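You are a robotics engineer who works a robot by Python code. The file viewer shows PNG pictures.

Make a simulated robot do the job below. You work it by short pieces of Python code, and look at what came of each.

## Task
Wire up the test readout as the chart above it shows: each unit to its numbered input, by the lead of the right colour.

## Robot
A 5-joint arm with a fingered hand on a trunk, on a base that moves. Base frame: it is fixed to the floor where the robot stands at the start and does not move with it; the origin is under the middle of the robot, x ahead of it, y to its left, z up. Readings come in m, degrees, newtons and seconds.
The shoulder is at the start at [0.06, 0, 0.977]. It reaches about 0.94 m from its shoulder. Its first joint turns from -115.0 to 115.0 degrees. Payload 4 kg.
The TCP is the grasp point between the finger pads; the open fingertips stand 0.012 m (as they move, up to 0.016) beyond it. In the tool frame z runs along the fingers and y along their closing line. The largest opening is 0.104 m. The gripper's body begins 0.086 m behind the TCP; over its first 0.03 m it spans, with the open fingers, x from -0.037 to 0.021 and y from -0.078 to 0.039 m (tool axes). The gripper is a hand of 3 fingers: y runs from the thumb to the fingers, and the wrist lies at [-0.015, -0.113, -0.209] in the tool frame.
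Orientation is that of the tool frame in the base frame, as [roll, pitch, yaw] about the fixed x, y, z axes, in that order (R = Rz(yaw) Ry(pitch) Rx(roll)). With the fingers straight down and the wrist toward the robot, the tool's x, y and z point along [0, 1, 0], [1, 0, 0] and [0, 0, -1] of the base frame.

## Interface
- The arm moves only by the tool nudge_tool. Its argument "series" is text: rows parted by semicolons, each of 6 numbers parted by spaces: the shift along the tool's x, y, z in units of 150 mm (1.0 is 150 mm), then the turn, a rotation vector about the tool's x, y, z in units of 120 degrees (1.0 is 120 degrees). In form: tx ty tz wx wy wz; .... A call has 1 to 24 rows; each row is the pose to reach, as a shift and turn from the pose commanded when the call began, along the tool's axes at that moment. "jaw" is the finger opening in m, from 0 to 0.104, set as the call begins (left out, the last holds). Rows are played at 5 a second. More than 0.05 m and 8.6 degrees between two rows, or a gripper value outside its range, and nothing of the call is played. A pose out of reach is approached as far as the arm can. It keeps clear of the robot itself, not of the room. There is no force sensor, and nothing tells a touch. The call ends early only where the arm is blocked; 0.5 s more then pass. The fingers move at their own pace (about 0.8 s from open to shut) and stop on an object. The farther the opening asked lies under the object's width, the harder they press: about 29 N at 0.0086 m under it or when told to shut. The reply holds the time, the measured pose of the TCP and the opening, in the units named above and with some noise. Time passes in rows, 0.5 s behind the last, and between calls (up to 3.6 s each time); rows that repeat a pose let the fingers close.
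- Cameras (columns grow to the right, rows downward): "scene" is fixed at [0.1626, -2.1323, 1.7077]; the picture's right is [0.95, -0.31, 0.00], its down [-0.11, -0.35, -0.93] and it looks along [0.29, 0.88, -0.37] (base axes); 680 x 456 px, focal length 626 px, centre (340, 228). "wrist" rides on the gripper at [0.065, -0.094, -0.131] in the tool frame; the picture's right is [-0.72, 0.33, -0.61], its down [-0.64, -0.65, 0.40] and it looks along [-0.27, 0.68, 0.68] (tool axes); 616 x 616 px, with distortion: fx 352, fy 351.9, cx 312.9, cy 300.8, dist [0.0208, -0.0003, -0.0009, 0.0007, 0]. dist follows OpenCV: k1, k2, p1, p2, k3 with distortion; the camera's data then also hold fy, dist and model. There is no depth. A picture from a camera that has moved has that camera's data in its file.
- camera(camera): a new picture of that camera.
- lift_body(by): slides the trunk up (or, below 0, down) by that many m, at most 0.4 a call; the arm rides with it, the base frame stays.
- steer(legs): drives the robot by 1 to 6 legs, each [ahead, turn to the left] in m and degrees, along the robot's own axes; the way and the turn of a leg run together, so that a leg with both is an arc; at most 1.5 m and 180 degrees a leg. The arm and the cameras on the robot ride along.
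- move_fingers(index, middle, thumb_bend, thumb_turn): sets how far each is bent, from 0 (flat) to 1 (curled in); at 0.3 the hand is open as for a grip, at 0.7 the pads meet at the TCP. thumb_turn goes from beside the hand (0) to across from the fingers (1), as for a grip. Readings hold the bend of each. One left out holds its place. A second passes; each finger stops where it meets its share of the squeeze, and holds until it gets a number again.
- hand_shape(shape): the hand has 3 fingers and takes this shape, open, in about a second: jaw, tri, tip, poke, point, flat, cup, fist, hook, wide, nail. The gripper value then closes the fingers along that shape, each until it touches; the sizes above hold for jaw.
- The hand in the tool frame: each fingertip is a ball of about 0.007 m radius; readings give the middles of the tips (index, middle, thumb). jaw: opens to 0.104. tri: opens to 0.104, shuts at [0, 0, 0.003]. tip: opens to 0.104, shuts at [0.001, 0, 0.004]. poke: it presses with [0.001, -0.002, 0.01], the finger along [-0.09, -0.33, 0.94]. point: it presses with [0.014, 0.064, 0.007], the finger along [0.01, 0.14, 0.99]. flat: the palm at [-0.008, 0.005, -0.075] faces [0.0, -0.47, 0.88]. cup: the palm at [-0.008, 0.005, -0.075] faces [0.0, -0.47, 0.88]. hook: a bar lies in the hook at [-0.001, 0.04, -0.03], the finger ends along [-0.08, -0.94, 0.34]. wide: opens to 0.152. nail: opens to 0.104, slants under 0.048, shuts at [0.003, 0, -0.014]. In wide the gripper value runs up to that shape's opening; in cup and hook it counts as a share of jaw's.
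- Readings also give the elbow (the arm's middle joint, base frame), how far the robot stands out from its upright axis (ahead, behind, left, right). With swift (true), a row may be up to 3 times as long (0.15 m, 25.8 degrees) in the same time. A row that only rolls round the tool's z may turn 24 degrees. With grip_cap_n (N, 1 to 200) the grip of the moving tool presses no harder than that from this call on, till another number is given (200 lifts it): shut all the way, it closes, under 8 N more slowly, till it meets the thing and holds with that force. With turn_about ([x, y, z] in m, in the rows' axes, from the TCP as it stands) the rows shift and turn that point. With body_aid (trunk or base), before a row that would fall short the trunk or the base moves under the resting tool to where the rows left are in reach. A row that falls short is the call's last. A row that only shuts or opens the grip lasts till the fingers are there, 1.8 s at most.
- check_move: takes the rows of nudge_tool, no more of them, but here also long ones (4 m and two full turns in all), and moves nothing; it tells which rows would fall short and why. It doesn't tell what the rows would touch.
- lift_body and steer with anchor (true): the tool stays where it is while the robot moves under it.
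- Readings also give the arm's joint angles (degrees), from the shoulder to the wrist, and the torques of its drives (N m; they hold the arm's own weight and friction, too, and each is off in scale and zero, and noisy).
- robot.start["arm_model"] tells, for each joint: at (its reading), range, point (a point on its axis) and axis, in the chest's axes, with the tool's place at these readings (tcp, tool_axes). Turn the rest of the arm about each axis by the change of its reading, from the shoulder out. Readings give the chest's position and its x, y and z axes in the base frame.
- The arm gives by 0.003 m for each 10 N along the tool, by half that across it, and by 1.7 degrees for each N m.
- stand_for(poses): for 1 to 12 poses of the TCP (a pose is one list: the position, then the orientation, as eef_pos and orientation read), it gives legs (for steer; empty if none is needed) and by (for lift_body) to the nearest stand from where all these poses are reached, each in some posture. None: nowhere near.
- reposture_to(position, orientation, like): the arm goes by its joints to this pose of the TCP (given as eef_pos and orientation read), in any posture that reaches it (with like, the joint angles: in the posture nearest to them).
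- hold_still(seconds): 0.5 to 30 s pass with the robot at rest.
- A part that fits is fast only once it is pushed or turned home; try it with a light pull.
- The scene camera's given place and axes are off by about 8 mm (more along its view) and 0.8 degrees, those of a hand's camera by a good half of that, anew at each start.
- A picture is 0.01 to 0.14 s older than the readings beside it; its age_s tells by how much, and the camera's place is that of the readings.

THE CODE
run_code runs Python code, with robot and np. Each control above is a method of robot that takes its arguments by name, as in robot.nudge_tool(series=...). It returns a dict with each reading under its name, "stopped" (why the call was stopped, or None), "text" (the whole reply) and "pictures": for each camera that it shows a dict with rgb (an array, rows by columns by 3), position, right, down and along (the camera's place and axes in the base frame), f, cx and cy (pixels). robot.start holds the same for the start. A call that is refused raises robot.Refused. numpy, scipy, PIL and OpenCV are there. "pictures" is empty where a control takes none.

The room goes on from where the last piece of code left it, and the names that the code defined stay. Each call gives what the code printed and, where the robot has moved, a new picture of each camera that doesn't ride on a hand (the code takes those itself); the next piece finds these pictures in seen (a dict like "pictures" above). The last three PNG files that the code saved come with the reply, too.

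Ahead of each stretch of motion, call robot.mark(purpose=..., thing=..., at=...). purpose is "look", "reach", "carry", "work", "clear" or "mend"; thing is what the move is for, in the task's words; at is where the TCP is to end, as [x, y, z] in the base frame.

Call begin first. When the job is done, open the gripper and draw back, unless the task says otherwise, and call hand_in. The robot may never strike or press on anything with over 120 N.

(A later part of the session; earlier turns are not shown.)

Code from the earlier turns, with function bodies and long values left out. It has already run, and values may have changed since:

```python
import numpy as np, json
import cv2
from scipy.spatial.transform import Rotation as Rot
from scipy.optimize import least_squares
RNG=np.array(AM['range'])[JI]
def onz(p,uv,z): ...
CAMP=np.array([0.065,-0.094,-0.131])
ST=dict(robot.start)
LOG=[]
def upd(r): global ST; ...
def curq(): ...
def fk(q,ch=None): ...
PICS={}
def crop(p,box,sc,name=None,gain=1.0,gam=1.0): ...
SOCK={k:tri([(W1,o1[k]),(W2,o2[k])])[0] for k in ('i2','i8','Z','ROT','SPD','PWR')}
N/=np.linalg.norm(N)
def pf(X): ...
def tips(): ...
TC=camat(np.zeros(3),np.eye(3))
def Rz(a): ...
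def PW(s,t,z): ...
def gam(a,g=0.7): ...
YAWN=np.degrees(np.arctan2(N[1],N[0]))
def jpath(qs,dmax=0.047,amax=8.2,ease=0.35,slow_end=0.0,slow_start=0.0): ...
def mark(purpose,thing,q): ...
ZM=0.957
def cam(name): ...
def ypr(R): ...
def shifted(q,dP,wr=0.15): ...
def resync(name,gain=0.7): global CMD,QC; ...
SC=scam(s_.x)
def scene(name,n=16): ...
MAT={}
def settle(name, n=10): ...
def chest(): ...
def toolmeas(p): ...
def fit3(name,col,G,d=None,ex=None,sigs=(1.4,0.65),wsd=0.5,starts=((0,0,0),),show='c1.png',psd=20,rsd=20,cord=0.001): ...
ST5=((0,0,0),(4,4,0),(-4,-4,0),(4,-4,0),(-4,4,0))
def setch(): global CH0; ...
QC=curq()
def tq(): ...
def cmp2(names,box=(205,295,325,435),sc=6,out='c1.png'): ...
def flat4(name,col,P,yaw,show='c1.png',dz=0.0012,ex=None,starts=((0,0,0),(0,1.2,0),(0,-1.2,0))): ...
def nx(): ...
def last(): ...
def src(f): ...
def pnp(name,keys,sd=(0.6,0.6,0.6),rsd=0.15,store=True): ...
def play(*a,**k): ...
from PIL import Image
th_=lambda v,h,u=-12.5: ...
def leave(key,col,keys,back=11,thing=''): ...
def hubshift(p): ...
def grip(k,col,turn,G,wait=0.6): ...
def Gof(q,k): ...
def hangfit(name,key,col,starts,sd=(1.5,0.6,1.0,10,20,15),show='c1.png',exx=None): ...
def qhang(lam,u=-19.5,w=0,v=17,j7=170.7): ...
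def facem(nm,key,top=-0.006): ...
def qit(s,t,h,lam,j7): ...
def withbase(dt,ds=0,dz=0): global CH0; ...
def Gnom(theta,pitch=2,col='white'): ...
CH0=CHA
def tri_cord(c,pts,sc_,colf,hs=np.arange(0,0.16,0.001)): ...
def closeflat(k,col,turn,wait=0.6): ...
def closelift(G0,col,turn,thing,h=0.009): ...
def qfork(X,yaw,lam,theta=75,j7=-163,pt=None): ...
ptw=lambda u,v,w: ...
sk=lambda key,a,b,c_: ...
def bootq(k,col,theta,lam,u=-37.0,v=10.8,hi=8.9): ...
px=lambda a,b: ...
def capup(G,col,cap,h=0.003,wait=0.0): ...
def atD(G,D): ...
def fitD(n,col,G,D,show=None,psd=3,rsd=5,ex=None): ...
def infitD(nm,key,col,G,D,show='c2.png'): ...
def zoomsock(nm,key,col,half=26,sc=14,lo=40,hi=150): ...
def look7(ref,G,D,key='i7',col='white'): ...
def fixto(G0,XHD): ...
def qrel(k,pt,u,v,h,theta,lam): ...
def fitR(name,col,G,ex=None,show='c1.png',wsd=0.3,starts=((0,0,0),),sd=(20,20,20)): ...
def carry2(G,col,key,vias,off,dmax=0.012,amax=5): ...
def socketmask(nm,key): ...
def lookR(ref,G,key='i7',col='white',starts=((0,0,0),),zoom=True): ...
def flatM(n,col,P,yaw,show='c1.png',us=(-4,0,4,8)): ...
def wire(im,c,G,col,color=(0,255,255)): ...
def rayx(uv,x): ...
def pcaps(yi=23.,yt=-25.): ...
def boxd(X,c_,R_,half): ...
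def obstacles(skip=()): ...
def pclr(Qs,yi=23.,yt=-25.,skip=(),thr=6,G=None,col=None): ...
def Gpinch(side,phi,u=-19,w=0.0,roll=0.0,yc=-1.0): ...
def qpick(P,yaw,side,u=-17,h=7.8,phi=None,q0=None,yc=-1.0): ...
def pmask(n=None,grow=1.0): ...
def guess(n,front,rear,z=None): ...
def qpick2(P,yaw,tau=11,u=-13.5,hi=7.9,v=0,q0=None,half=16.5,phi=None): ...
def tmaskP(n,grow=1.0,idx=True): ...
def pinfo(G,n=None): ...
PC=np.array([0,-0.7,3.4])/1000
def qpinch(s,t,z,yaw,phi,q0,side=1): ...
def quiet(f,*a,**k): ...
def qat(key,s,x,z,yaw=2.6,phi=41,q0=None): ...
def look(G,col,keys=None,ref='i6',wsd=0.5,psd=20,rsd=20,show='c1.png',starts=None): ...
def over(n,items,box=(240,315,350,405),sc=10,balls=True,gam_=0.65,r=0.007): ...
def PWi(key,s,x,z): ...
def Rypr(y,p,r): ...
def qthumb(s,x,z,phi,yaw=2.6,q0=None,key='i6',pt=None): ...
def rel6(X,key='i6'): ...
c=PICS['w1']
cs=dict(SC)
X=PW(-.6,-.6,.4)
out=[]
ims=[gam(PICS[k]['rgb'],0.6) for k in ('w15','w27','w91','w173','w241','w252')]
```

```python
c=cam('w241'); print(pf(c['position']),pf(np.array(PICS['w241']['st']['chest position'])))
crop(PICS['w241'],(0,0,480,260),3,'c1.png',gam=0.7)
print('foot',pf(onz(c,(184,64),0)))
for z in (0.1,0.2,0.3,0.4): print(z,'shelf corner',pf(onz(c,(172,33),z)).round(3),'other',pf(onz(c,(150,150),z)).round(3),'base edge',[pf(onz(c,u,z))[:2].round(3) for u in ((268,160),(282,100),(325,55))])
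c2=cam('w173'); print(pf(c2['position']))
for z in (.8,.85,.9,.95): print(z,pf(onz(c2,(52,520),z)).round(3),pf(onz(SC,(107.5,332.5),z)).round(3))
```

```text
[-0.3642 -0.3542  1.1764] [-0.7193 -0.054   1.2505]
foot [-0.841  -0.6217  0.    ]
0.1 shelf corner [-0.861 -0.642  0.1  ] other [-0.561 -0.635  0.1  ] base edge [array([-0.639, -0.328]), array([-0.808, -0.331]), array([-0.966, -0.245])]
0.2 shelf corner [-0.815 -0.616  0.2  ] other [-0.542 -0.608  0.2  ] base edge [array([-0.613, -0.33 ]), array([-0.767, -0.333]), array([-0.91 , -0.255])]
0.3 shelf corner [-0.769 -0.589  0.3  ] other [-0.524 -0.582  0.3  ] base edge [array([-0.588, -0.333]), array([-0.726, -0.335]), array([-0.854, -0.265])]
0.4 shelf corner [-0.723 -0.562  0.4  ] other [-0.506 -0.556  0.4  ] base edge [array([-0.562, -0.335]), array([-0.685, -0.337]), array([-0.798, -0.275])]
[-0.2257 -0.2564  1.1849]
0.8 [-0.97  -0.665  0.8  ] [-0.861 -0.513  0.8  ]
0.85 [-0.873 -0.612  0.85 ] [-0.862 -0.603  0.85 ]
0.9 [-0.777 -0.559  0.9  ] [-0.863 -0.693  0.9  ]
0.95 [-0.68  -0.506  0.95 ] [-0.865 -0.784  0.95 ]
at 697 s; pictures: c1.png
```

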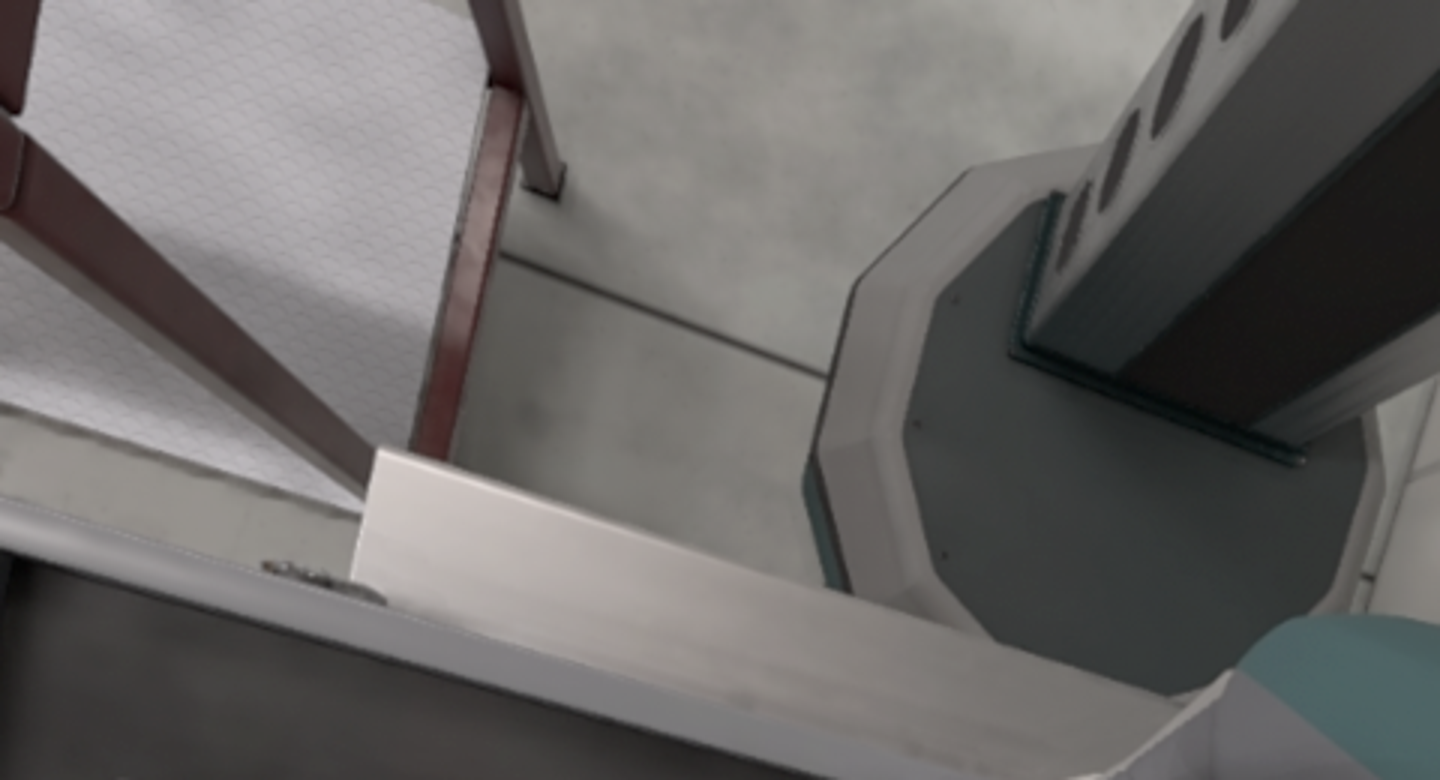

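```python
print(CH0,pf(CH0[0]))
def chat(s,t,head): return (PW(s,t,CH0[0][2]),Rz(YAWN+head))
def qpin(X,yaw,phi,side,q0,ch=None,pt=None):
    "pinch centre at X; closing line square to the direction yaw (panel frame); returns q, tilt (thumb high > 0)"
    Ry_=Rz(YAWN+yaw); pt=PC if pt is None else pt
    def f(q):
        Pq,Rq=fk(q,ch); M=Ry_.T@Rq; return np.r_[(Pq+Rq@pt-X)*1e4,np.degrees(np.arcsin(M[0,1]))*3,np.degrees(np.arctan2(M[0,2],M[0,0]*side))-phi]
    s_=least_squares(f,np.clip(np.array(q0,float),RNG[:,0]+.6,RNG[:,1]-.6),bounds=(RNG[:,0]+.5,RNG[:,1]-.5)); q=s_.x; M=Ry_.T@fk(q,ch)[1]
    if np.abs(s_.fun).max()>.5: print('!! qpin',s_.fun.round(1))
    return q,np.degrees(np.arctan2(-M[2,1],-M[1,1]*side))
for nm,ch,side,keys in (('right',chat(-.712,-.300,-55),-1,('X','Y','HND','i4')),('left',chat(-.712,.030,55),1,('i4','i7','ROT'))):
    for k in keys:
        o=[]
        for phi in (45,52,60,68):
            for yaw in (0,side*5):
                q,tau=qpin(SOCK[k]-N*.027,yaw,phi,side,[side*80,45,100,-15,side*75],ch); o.append(round(tau))
        print(nm,k,q.round(0),o)
```

```text
(array([ 0.1052, -0.1726,  1.251 ]), array([[ 0.9939, -0.1107,  0.    ],
       [ 0.1107,  0.9939,  0.    ],
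       [ 0.    ,  0.    ,  1.    ]])) [-0.7158 -0.183   1.251 ]
right X [-92.  60.  82. -54. -53.] [14, 8, 11, 2, 8, -6, 3, -30]
right Y [-88.  48.  91. -29. -79.] [20, 15, 19, 11, 17, 8, 17, 4]
right HND [-88.  58.  88. -36. -79.] [20, 15, 19, 11, 17, 8, 17, 4]
right i4 [ -77.   48.  101.  -25. -103.] [31, 27, 32, 26, 33, 27, 37, 29]
left i4 [ 75.  49. 104. -28. 107.] [32, 27, 33, 28, 36, 29, 40, 32]
left i7 [ 83.  54.  98. -33.  93.] [26, 20, 26, 19, 26, 18, 29, 18]
!! qpin [ 0.   0.   0.  -1.9 -3.4]
left ROT [ 94.  63.  78. -52.  51.] [12, 5, 9, -2, 4, -14, -2, -31]
at 697 s; pictures: none, as the robot has not moved
```

```python
def Gp(side,phi,tau,u,wt=7.0,skew=0):
    "plug in the tool; tau: thumb high; wt: height of the thumb tip's middle over the plug's axis"
    ph=np.radians(phi); y=np.array([0,-side,0.]); z=np.array([np.sin(ph),0,-np.cos(ph)]); x=np.cross(y,z); M=np.stack([x,y,z],1)
    M=Rot.from_euler('z',side*skew,degrees=True).as_matrix()@Rot.from_euler('x',side*tau,degrees=True).as_matrix()@M; R=M.T
    w=wt-13.7*np.sin(np.radians(tau)); return PC-R@np.array([u,0,w])/1000,R
out=[]
for phi,u in ((52,-19),(60,-19),(66,-19),(60,-22)):
    im=np.array(Image.fromarray(gam(PICS['w352']['rgb'],0.7)).resize((1232,1232),Image.LANCZOS)); G=Gp(-1,phi,15,u); wire(im,TC,G,'green')
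    out.append(cv2.resize(im[620:900,480:720],None,fx=2,fy=2,interpolation=cv2.INTER_CUBIC)); print((G[1].T@(CAMP-G[0])*1000).round(0))
Image.fromarray(np.hstack(out)).save('c1.png')
```

```text
[-165.  -82.   58.]
[-168.  -87.   38.]
[-168.  -91.   23.]
[-171.  -87.   38.]
at 697 s; pictures: c1.png
```

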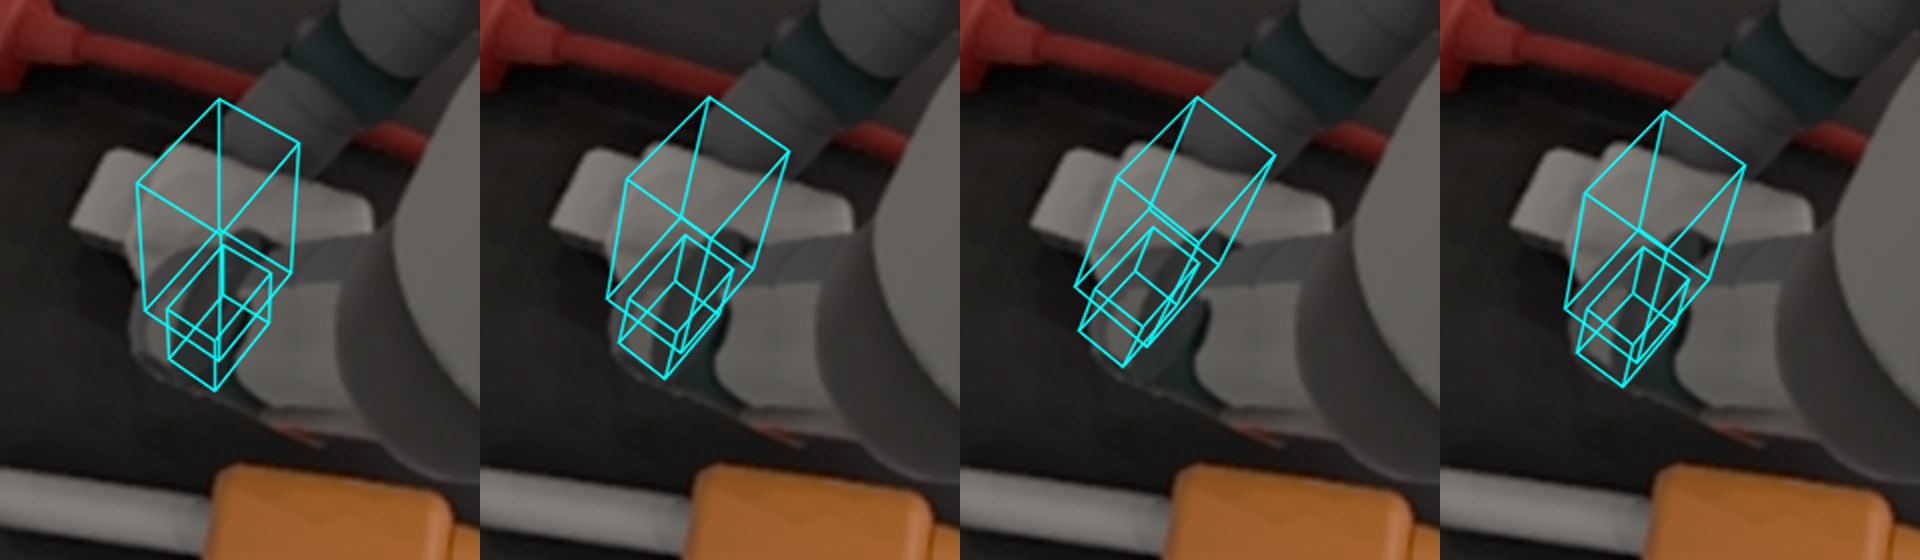

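```python
MAT.pop('whiteL',None)
chR=chat(-.710,-.301,-55)
P_,y_=MAT['greenL']; X=P_+Rz(y_)@[-.019,0,0.004]
qg,tau=qpin(X,y_-YAWN,64,-1,[-88,58,88,-36,-79],chR); print('green pick',qg.round(1),tau)
qb=qat('i6',-65,14,50)
qt=np.array([-35,8,122,-8,-70.]); print(pf(fk(qt)[0]))
qm=np.array([-8,14,120,4,45.]); print(pf(fk(qm)[0]))
Qs=jpath([QC,qb,qm,qt],slow_start=0.012); print(len(Qs),pclr(Qs,20,-21,thr=15))
print(np.array([pf(fk(q)[0]) for q in Qs[::2]]).round(3))
```

```text
green pick [-94.1  64.5  81.8 -32.3 -78.4] 5.7089596904160995
[-0.1771  0.1199  1.2357]
[-0.12   -0.0701  1.1675]
29 [(12.3, 'idx1', 'in i6', 0)]
[[-0.032 -0.204  1.055]
 [-0.073 -0.196  1.108]
 [-0.082 -0.164  1.135]
 [-0.093 -0.133  1.15 ]
 [-0.104 -0.104  1.159]
 [-0.116 -0.079  1.166]
 [-0.127 -0.055  1.17 ]
 [-0.137 -0.034  1.175]
 [-0.146 -0.013  1.181]
 [-0.153  0.007  1.188]
 [-0.158  0.028  1.196]
 [-0.163  0.05   1.205]
 [-0.167  0.074  1.215]
 [-0.172  0.099  1.227]
 [-0.177  0.12   1.236]]
at 697 s; pictures: none, as the robot has not moved
```

```python
mark('clear','hand, before the base moves right',qt)
play(Qs[:9],jaw=0.028); n1=nx(); settle(n1)
play(Qs[9:]); n2=nx(); settle(n2)
Image.fromarray(np.hstack([gam(PICS[k]['rgb'],0.75) for k in (n1,n2)])).resize((1848,924),Image.LANCZOS).save('c2.png'); print(n1,n2)
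crop(scene('s94'),(205,120,405,250),6,'c1.png',gam=0.8)
```

```text
t 699.1 rows 9 stopped None | err mm [-0.3 -0.5  0.4] deg [-0.03 -0.13  0.11] | q [ -4.   15.9 119.5   4.2  63.4] gap 0.0296
t 703.5 rows 20 stopped None | err mm [-0.1  0.5 -1.3] deg [-0.3  -0.11  0.2 ] | q [-35.    8.1 122.   -7.9 -70.3] gap 0.0296
w367 w368
at 704 s; pictures: scene, c2.png, c1.png
```

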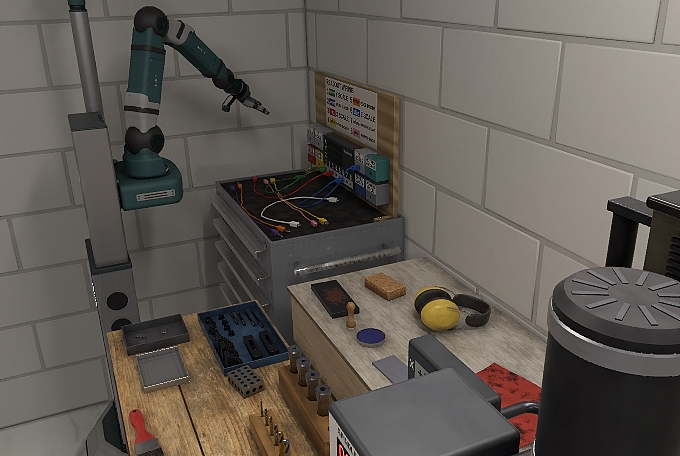

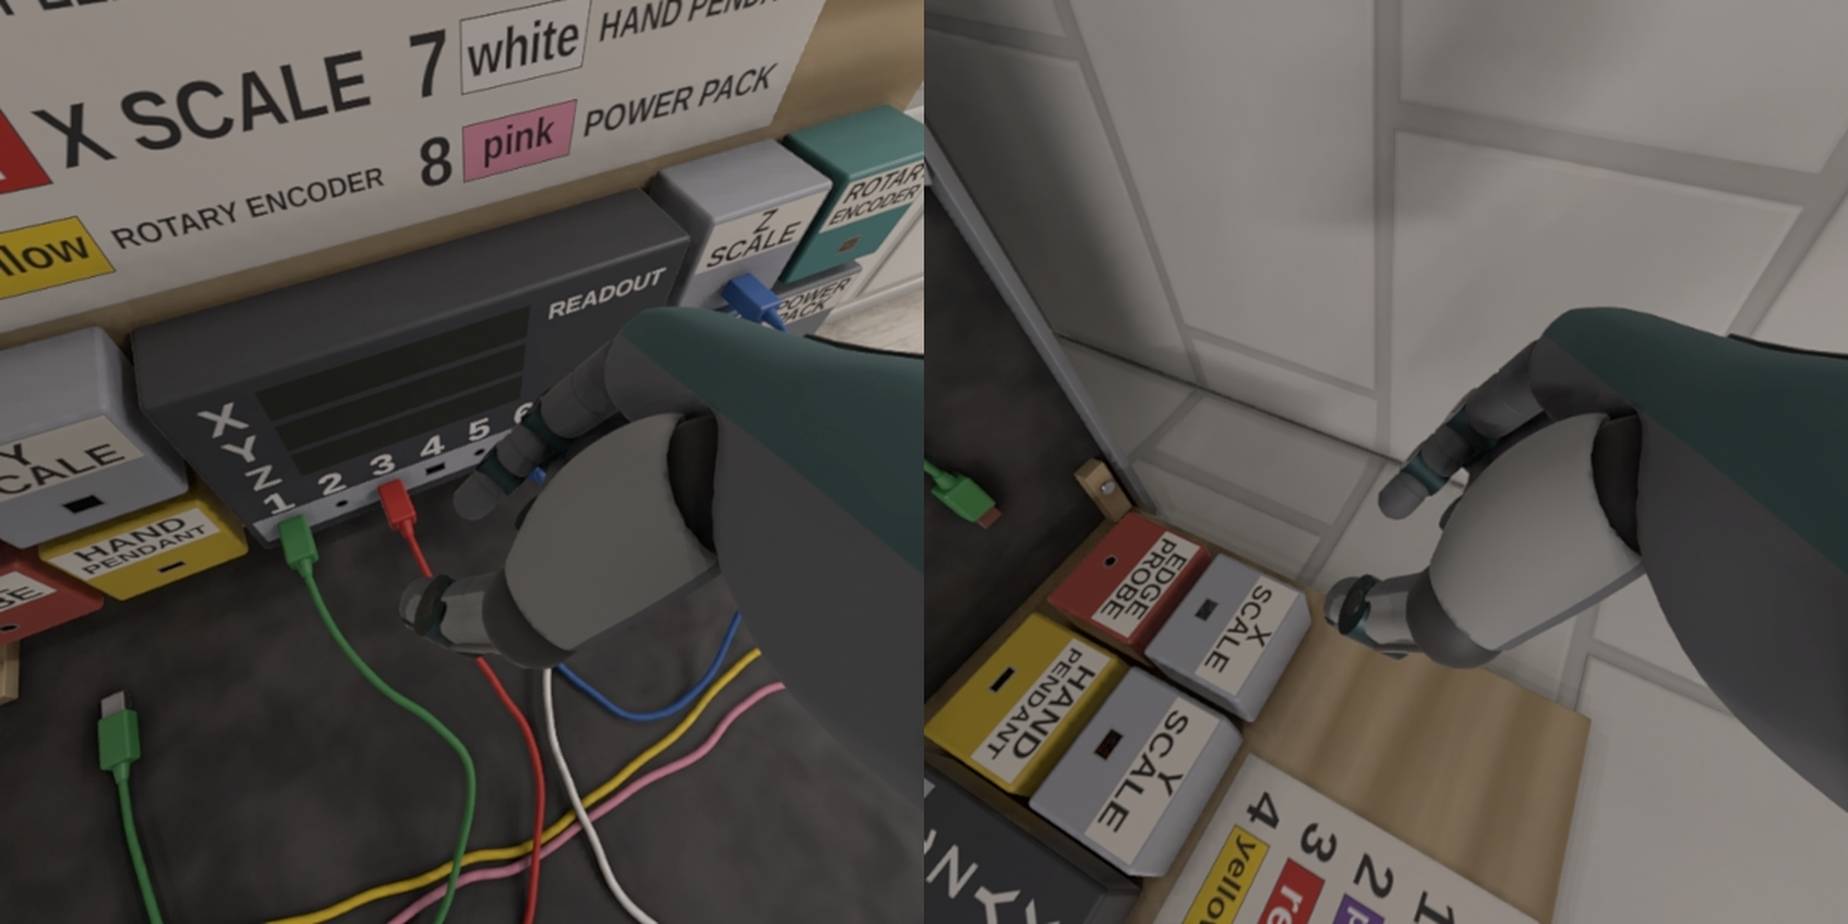

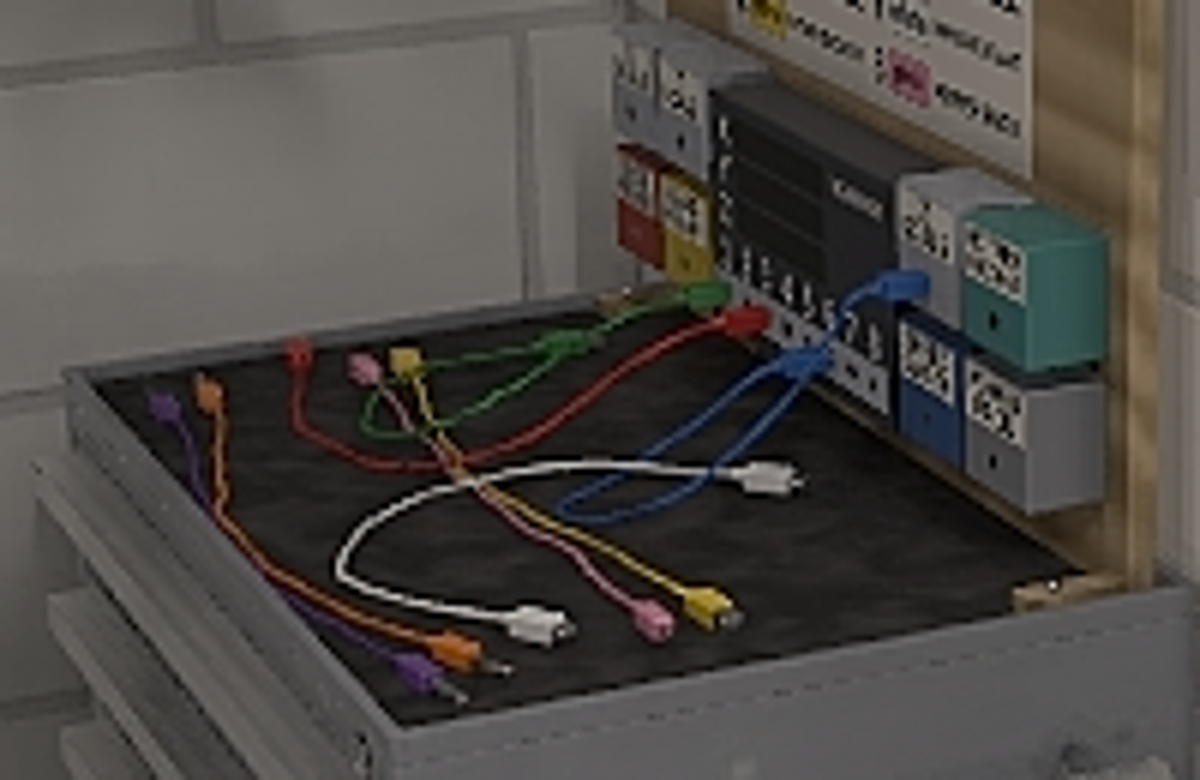

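```python
def basep(): 
    x,y,h=ST['robot x, y, heading']; return np.r_[pf(np.array([x,y,0]))[:2],h-YAWN].round(4)
print(basep())
robot.mark(purpose='reach',thing='green lead, left plug (stand for the left sockets)',at=[round(float(v),4) for v in fk(qt,chR)[0]])
r=upd(robot.steer(legs=[[-0.1416,-55.1],[0.218,0]])); print(r['stopped'],basep(),r['stands out'],r['chest position'],curq())
ILOG=len(LOG)-1
```

```text
[-0.7153 -0.183   0.1897]
None [ -0.7071  -0.2986 -54.4103] [0.556, 0.286, 0.356, 0.326] [0.125, -0.2865, 1.25] [-35.    8.  122.   -7.9 -70.2]
at 708 s; pictures: scene
```

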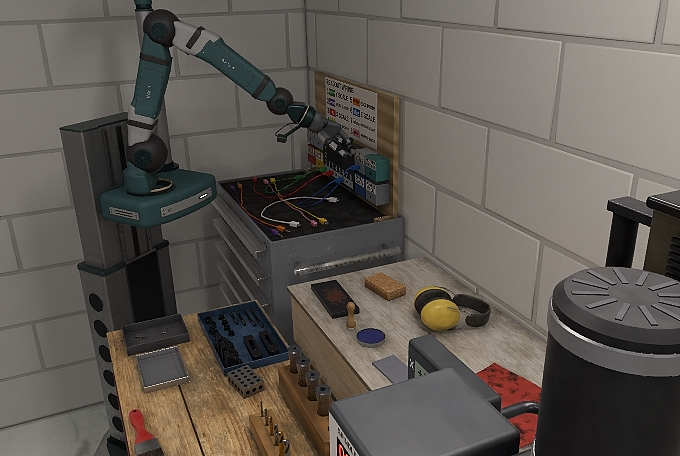

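```python
print(setch()); CMD=fk(QC); print(pf(CMD[0]),pf(np.array(ST['eef_pos'])))
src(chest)
MAT['pinkL']=flat4('w348','pink',*guess('w348',(565,605),(630,625)),ex=pmask('w348',1.1),show=None)[1]
MAT['greenL']=flat4('w367','green',*MAT['greenL'],ex=pmask('w367',1.1),show='c1.png')[1]
def qpk(P,yaw,side,phi,u=-18,wt=None,v=0,q0=None,hi=7.6,half=17):
    "pinch on a plug on the mat; lower tip's middle at height hi (open by `half`), or the thumb's middle wt over the axis when shut"
    X=P+Rz(yaw)@[u/1000,v/1000,0]; X[2]=ZM+.010; q=QC if q0 is None else q0
    for _ in range(3):
        q,tau=qpin(X,yaw-YAWN,phi,side,q); st=np.sin(np.radians(tau)); X[2]=ZM+max(hi+half*abs(st),0 if wt is None else 7.2+wt-13.7*st)/1000
    return q,tau
P_,y_=MAT['greenL']
for phi in (64,58,52):
    q_,tau=qpk(P_,y_,-1,phi,q0=qg); print(phi,q_.round(1),round(tau,1),pclr([q_],18,-20,thr=12,skip=('greenL',)))
```

```text
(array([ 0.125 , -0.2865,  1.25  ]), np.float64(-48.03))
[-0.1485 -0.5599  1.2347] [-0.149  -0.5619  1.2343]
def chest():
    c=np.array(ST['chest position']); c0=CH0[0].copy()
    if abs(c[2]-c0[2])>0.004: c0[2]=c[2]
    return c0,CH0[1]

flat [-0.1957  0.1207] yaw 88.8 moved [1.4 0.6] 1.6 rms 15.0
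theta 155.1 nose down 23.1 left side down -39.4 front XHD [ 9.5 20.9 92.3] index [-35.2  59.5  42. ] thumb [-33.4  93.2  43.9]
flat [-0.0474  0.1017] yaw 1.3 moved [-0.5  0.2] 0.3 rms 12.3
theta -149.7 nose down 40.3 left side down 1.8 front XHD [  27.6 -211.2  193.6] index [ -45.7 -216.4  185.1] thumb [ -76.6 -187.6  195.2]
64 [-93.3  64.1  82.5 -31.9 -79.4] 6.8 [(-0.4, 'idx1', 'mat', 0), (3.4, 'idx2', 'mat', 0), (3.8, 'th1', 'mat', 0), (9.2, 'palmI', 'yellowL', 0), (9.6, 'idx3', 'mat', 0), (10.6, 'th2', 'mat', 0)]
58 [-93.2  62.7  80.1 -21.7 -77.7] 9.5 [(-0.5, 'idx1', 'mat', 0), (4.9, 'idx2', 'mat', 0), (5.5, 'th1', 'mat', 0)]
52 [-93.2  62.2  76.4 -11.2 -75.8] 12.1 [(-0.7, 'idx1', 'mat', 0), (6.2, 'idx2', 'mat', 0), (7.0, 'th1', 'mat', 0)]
at 708 s; pictures: c1.png
```

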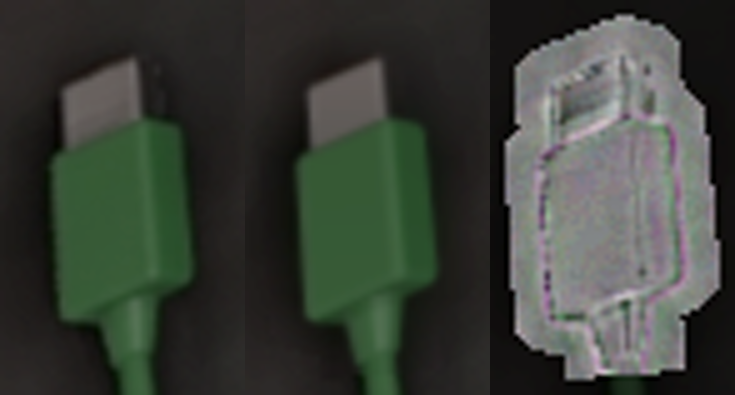

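```python
qp,tau=qpk(P_,y_,-1,64,q0=qg)
qa=qpin(fk(qp)[0]+fk(qp)[1]@PC+[0,0,0.022]-N*0.008,y_-YAWN,64,-1,qp)[0]
qm=qpin(PW(-.10,-.10,ZM+.19),-10,62,-1,qa)[0]; print(qm.round(1),qa.round(1))
Qs=jpath([QC,qm,qa],slow_end=0.012); print(len(Qs),pclr(Qs,19,-21,thr=20))
print(np.array([pf(fk(q)[0]) for q in Qs[::2]]).round(3))
```

```text
[-80.8  25.4 117.2 -23.9 -81.4] [-93.6  60.5  86.  -32.4 -78.5]
18 [(12.3, 'idx1', 'greenL', 17), (15.5, 'th1', 'greenL', 17), (19.8, 'idx2', 'greenL', 17)]
[[-0.138 -0.539  1.237]
 [-0.106 -0.452  1.24 ]
 [-0.087 -0.361  1.234]
 [-0.081 -0.27   1.218]
 [-0.087 -0.181  1.191]
 [-0.103 -0.098  1.151]
 [-0.102 -0.018  1.105]
 [-0.087  0.056  1.051]
 [-0.077  0.099  0.998]]
at 708 s; pictures: none, as the robot has not moved
```

```python
mark('reach','green lead, left plug',qp); play(Qs,jaw=0.026)
print(setch()); CMD=fk(QC)
n=nx(); settle(n); print(n,(tips()*1000).round(1),ST['bend'],ST['finger_gap'])
G_,m_=flat4(n,'green',P_,y_,ex=pmask(n,1.0)); pinfo(G_)
Image.fromarray(gam(PICS[n]['rgb'],0.75)).resize((1232,1232),Image.LANCZOS).save('c2.png')
```

```text
t 712.5 rows 18 stopped None | err mm [-3.3 -1.4 -1.6] deg [0.02 0.03 0.21] | q [-93.8  60.5  86.5 -32.8 -78.5] gap 0.0266
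(array([ 0.1251, -0.2865,  1.25  ]), np.float64(-48.03))
w369 [[  0.6  19.3   4.3]
 [ -9.   -3.6 -47.4]
 [ -0.6 -20.1   1.9]] [0.6, 0.93, 0.6, 1.0] 0.0266
flat [-0.0505  0.1004] yaw 2.2 moved [-3.2 -1.2] 0.9 rms 13.3
theta 50.3 nose down 46.5 left side down 33.6 front XHD [  8.9 -21.6  29.1] index [-24.8  21.4  19.5] thumb [-27.  -17.5  25.6]
tau 174.2  phi 63.9 skew 0.8 index [-24.8  21.4  19.5] thumb [-27.  -17.5  25.6]
at 713 s; pictures: scene, c1.png, c2.png
```

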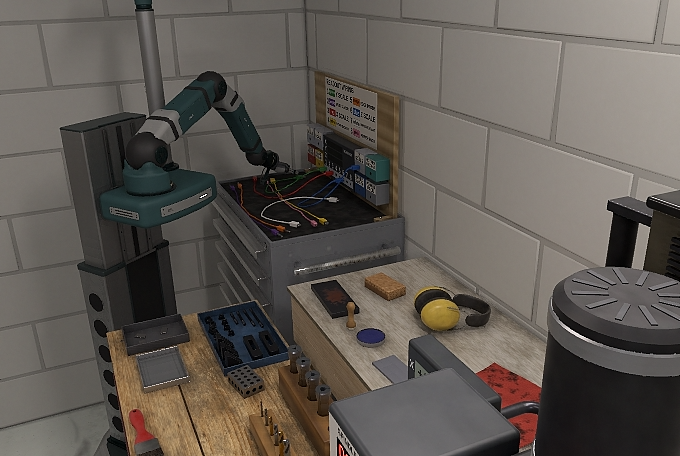

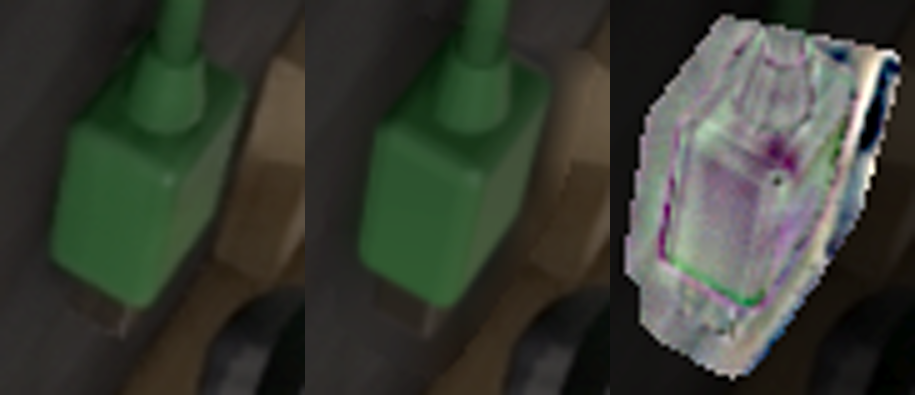

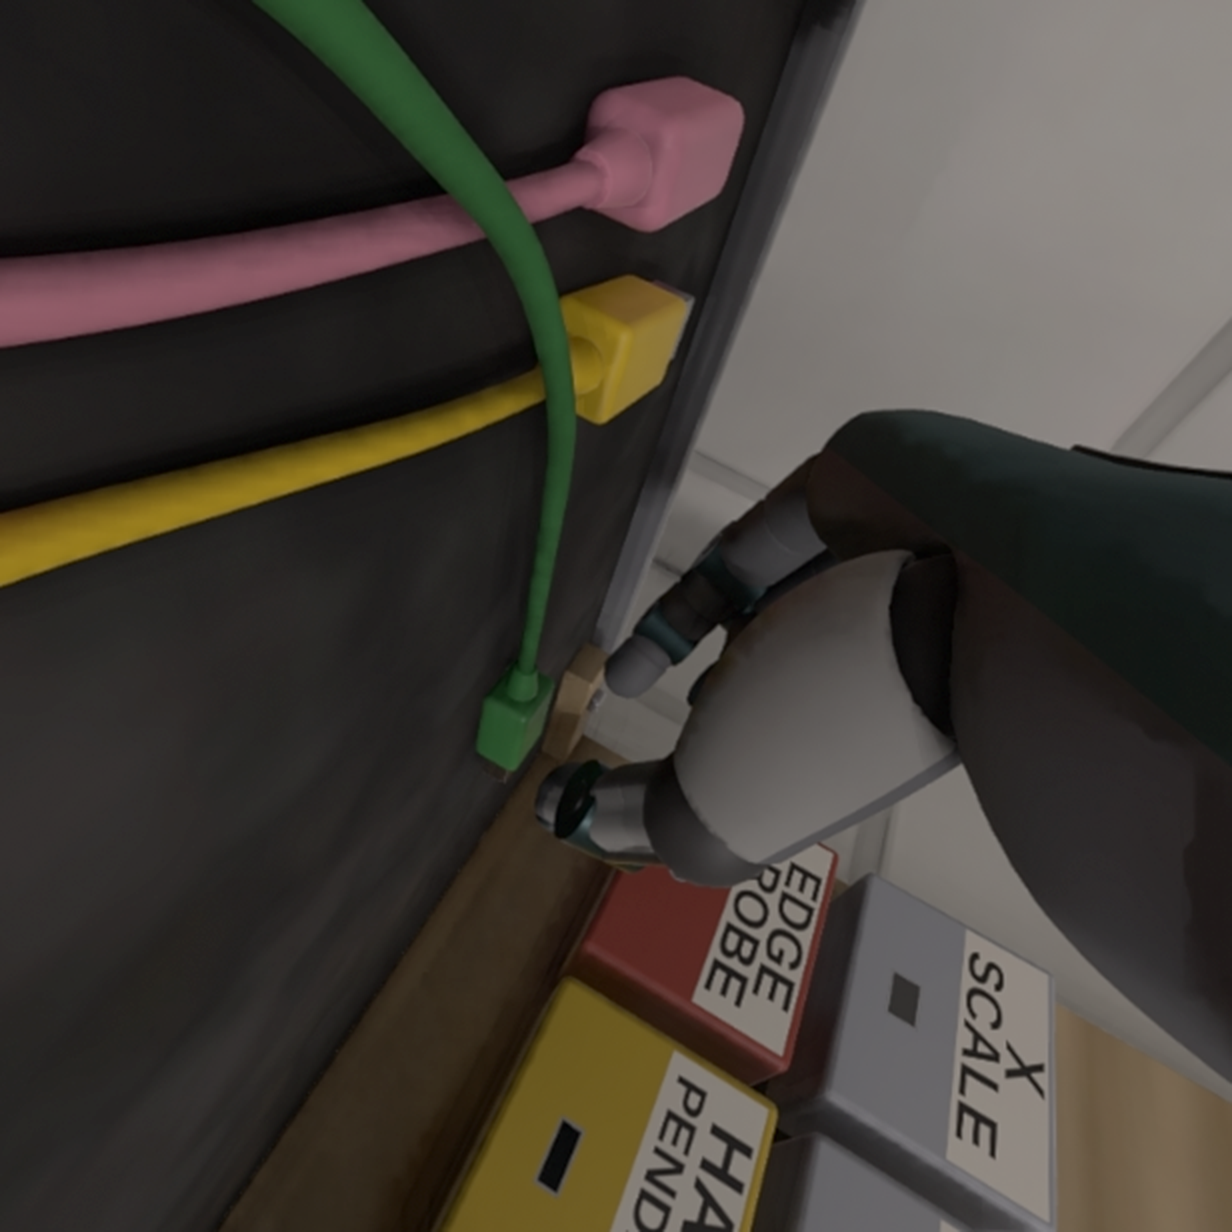

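```python
def pinfo(G,n=None):
    R=G[1].T; y=R[:,1]; z=R[:,2]; tp_=tips() if n is None else np.array(PICS[n]['st']['fingertips']); sd=-np.sign(y[1])
    print('tau %.1f  phi %.1f skew %.1f'%(np.degrees(np.arctan2(-y[2],abs(y[1]))),np.degrees(np.arctan2(z[0],R[0,0]*sd)),np.degrees(np.arcsin(y[0]))),'index',(R@(tp_[0]-G[0])*1000).round(1),'thumb',(R@(tp_[2]-G[0])*1000).round(1))
n=last(); tm0=toolmeas(PICS[n]); print('meas-cmd',(pf(tm0[0])-pf(CMD[0]))*1000, 'eef-cmd',(pf(np.array(ST['eef_pos']))-pf(CMD[0]))*1000,'fk(meas q)-cmd',(pf(fk(curq())[0])-pf(CMD[0]))*1000)
Pt,Rt=pnp(n,['X','HND'],sd=(1.2,1.2,1.2),rsd=0.25)
G_,m_=flat4(n,'green',P_,y_,ex=pmask(n,1.0)); pinfo(G_)
G_=(Rt.T@(P_-Pt),Rt.T@Rz(y_)); pinfo(G_)
Gf=fit3(n,'green',G_,ex=pmask(n,1.0),wsd=3,starts=ST5[:1]); pinfo(Gf); print(pf(Pt+Rt@Gf[0])-[0,0,ZM],ypr(Rz(YAWN).T@Rt@Gf[1]))
```

```text
meas-cmd [-2.9537 -0.2935 -1.8959] eef-cmd [-3.719  -1.8522 -1.6119] fk(meas q)-cmd [-3.0815  0.3727 -1.603 ]
pnp [ 0.28 -0.72  0.28 -0.03  0.   -0.05] res px [-0.01 -0.    0.01  0.01]
flat [-0.0488  0.1004] yaw 1.9 moved [-1.5 -1.3] 0.6 rms 13.3
theta 50.5 nose down 46.2 left side down 33.9 front XHD [  8.4 -21.9  30.7] index [-26.4  20.6  19.7] thumb [-28.4 -18.3  25.8]
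tau 5.8  phi 63.9 skew 0.5 index [-26.4  20.6  19.7] thumb [-28.4 -18.3  25.8]
tau 5.8  phi 64.0 skew -0.1 index [-28.1  19.1  19.7] thumb [-29.6 -19.9  25.8]
fit3 [-1.7 -1.6  0.  -0.1 -0.2  0.7] sd [0.2 0.1 0.1 0.4 0.2 0.2] rms 13.82 []
theta 50.2 nose down 46.2 left side down 33.9 front XHD [  8.4 -21.8  30.5] index [-26.1  20.7  19.8] thumb [-28.1 -18.3  25.8]
tau 5.7  phi 63.7 skew 0.5 index [-26.1  20.7  19.8] thumb [-28.1 -18.3  25.8]
[-0.049   0.1003  0.0074] [ 1.9 -0.2 -0.1]
at 713 s; pictures: c1.png
```

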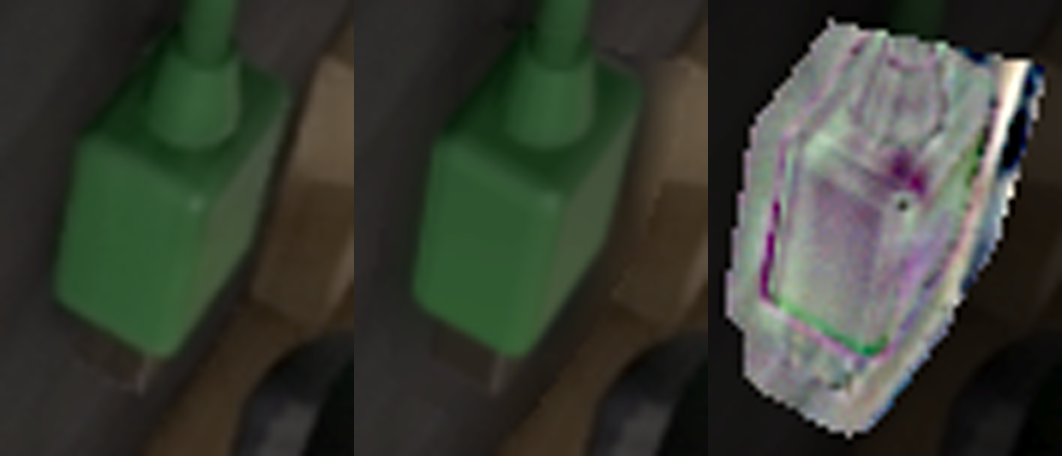

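```python
resync(n,0.8)
P_,y_=PW(-.0483,.1009,ZM+.0073),YAWN+1.6; MAT['greenL']=(P_,y_)
qp,tau=qpk(P_,y_,-1,64,u=-18,hi=8.4,half=19.5,q0=qp); print(qp.round(1),tau)
q1=qpin(fk(qp)[0]+fk(qp)[1]@PC+[0,0,0.009]-N*0.002,y_-YAWN,64,-1,qp)[0]; q2=qpin(fk(qp)[0]+fk(qp)[1]@PC+[0,0,0.002],y_-YAWN,64,-1,qp)[0]
play([q1,q2,qp]); print(tq())
n=nx(); settle(n); Pt,Rt=pnp(n,['X','HND'],sd=(1.2,1.2,1.2),rsd=0.25)
G_=(Rt.T@(P_-Pt),Rt.T@Rz(y_)); pinfo(G_)
Gf=fit3(n,'green',G_,ex=tmaskP(n),wsd=3,psd=1,rsd=1,starts=ST5[:1]); pinfo(Gf); print(pf(Pt+Rt@Gf[0])-[0,0,ZM],ypr(Rz(YAWN).T@Rt@Gf[1]))
crop(PICS[n],(220,290,380,450),6,'c2.png',gam=0.7)
```

```text
[-93.3  63.7  82.9 -31.3 -80.1] 7.674657044903683
t 713.4 rows 3 stopped None | err mm [-0.5 -0.4 -0.5] deg [ 0.07  0.09 -0.05] | q [-93.3  63.7  82.8 -31.2 -80. ] gap 0.0266
[  0.88 -24.25  -6.18  -1.23  -0.15]
pnp [ 0.33 -0.65  0.62  0.    0.01 -0.05] res px [-0.01  0.01  0.01  0.01]
tau 7.6  phi 63.9 skew 0.1 index [-17.2  19.    0.3] thumb [-18.9 -19.7   7.6]
fit3 [-1.8  0.3 -0.2 -0.2  0.9  8.8] sd [0.7 0.4 0.1 0.4 0.3 0.5] rms 16.18 []
theta 42.9 nose down 53.1 left side down 25.8 front XHD [-3.6 -8.7 17.6] index [-12.7  18.1   0.6] thumb [-20.4 -20.    7.6]
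tau 7.3  phi 63.6 skew 8.9 index [-12.7  18.1   0.6] thumb [-20.4 -20.    7.6]
[-0.0503  0.1039  0.0069] [10.4  0.9 -0.2]
at 713 s; pictures: scene, c1.png, c2.png
```

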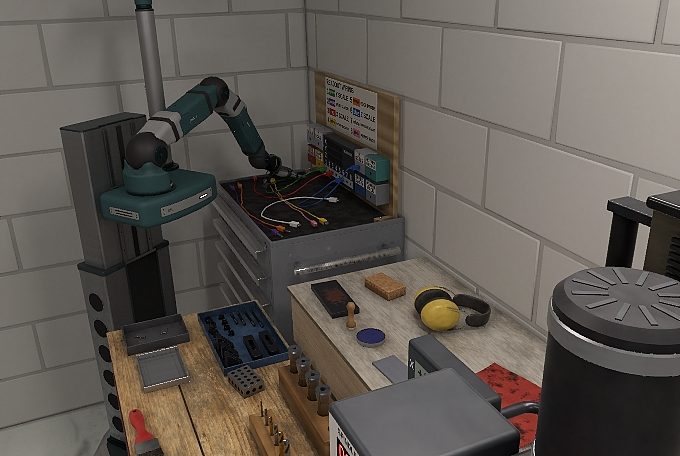

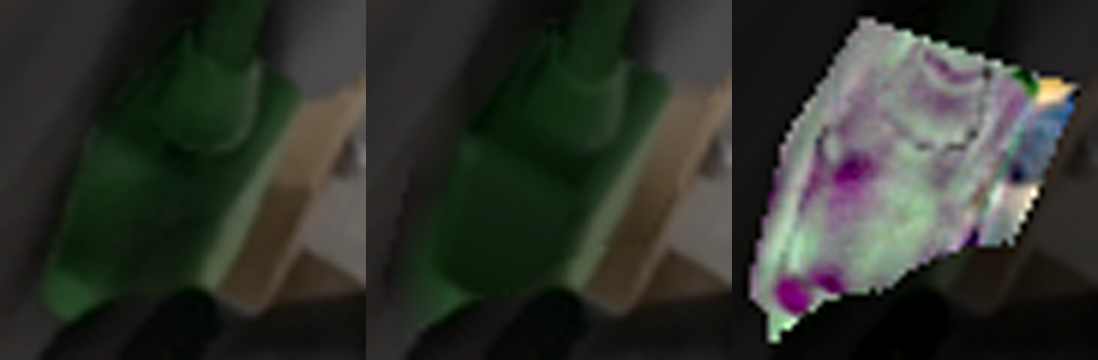

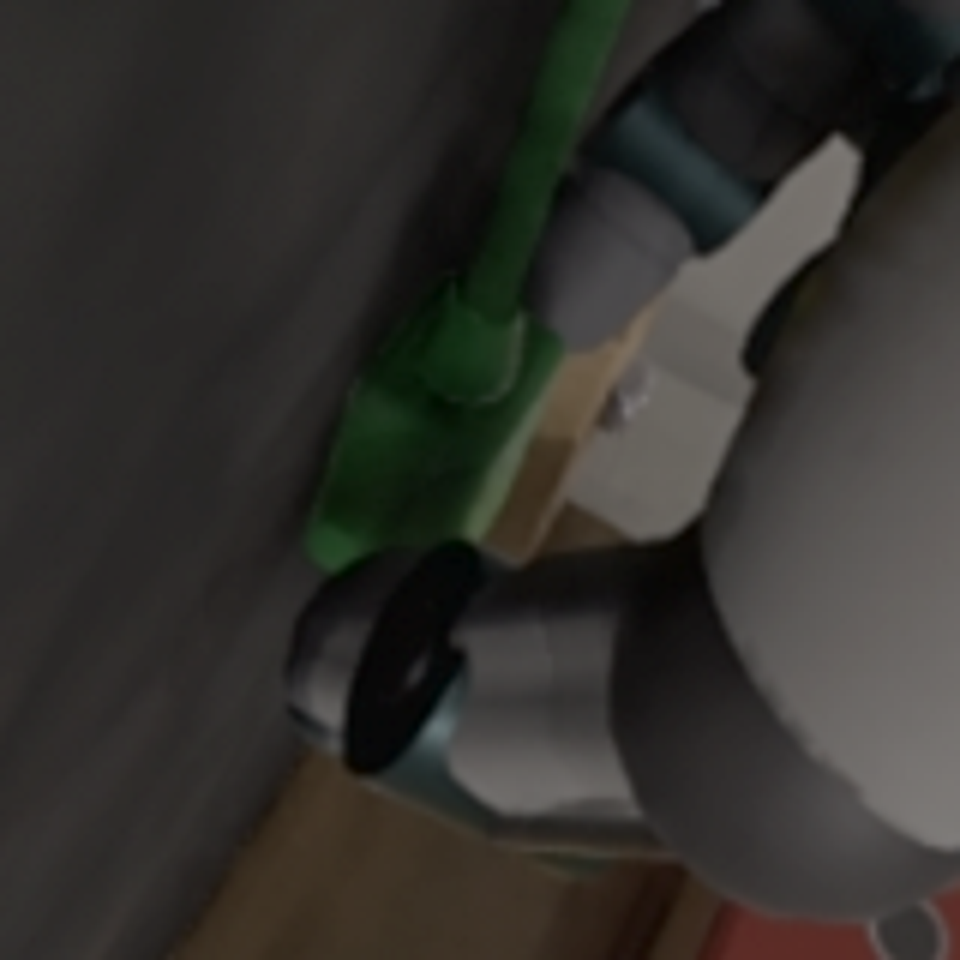

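```python
G0=G_; nb=last()
play([shifted(QC,[0,0,-0.0007])],jaw=0.0,cap=200,hold=1); print(tq(),(tips()*1000).round(1))
n=nx(); settle(n); n1=n
mark('carry','green lead, left plug to Y scale',shifted(QC,[0,0,0.02]))
play([shifted(QC,[0,0,0.004]),shifted(QC,[0,0,0.011]),shifted(QC,[0,0,0.02])]); print(tq(),(tips()*1000).round(1))
n=nx(); settle(n)
cmp2([nb,n1,n],box=(245,310,345,420),sc=6,out='c2.png')
```

```text
t 715.1 rows 2 stopped None | err mm [-0.5 -0.6  0.8] deg [ 0.14  0.14 -0.08] | q [-93.3  63.7  82.9 -31.3 -79.9] gap 0.0116
[  1.03 -23.51  -5.77  -0.89  -0.12] [[  0.5  13.    3.9]
 [ -8.7  -2.7 -54.1]
 [ -2.6 -12.1   1.6]]
t 716.2 rows 3 stopped None | err mm [-1.6 -0.9  0.3] deg [ 0.05  0.14 -0.05] | q [-93.3  61.   84.4 -30.1 -80. ] gap 0.011
[  1.17 -24.33  -6.88  -1.11  -0.17] [[  2.5  11.7   3.3]
 [ -9.   -3.1 -58.3]
 [ -0.6 -11.6   2.1]]
settled after 5
at 716 s; pictures: scene, c2.png
```

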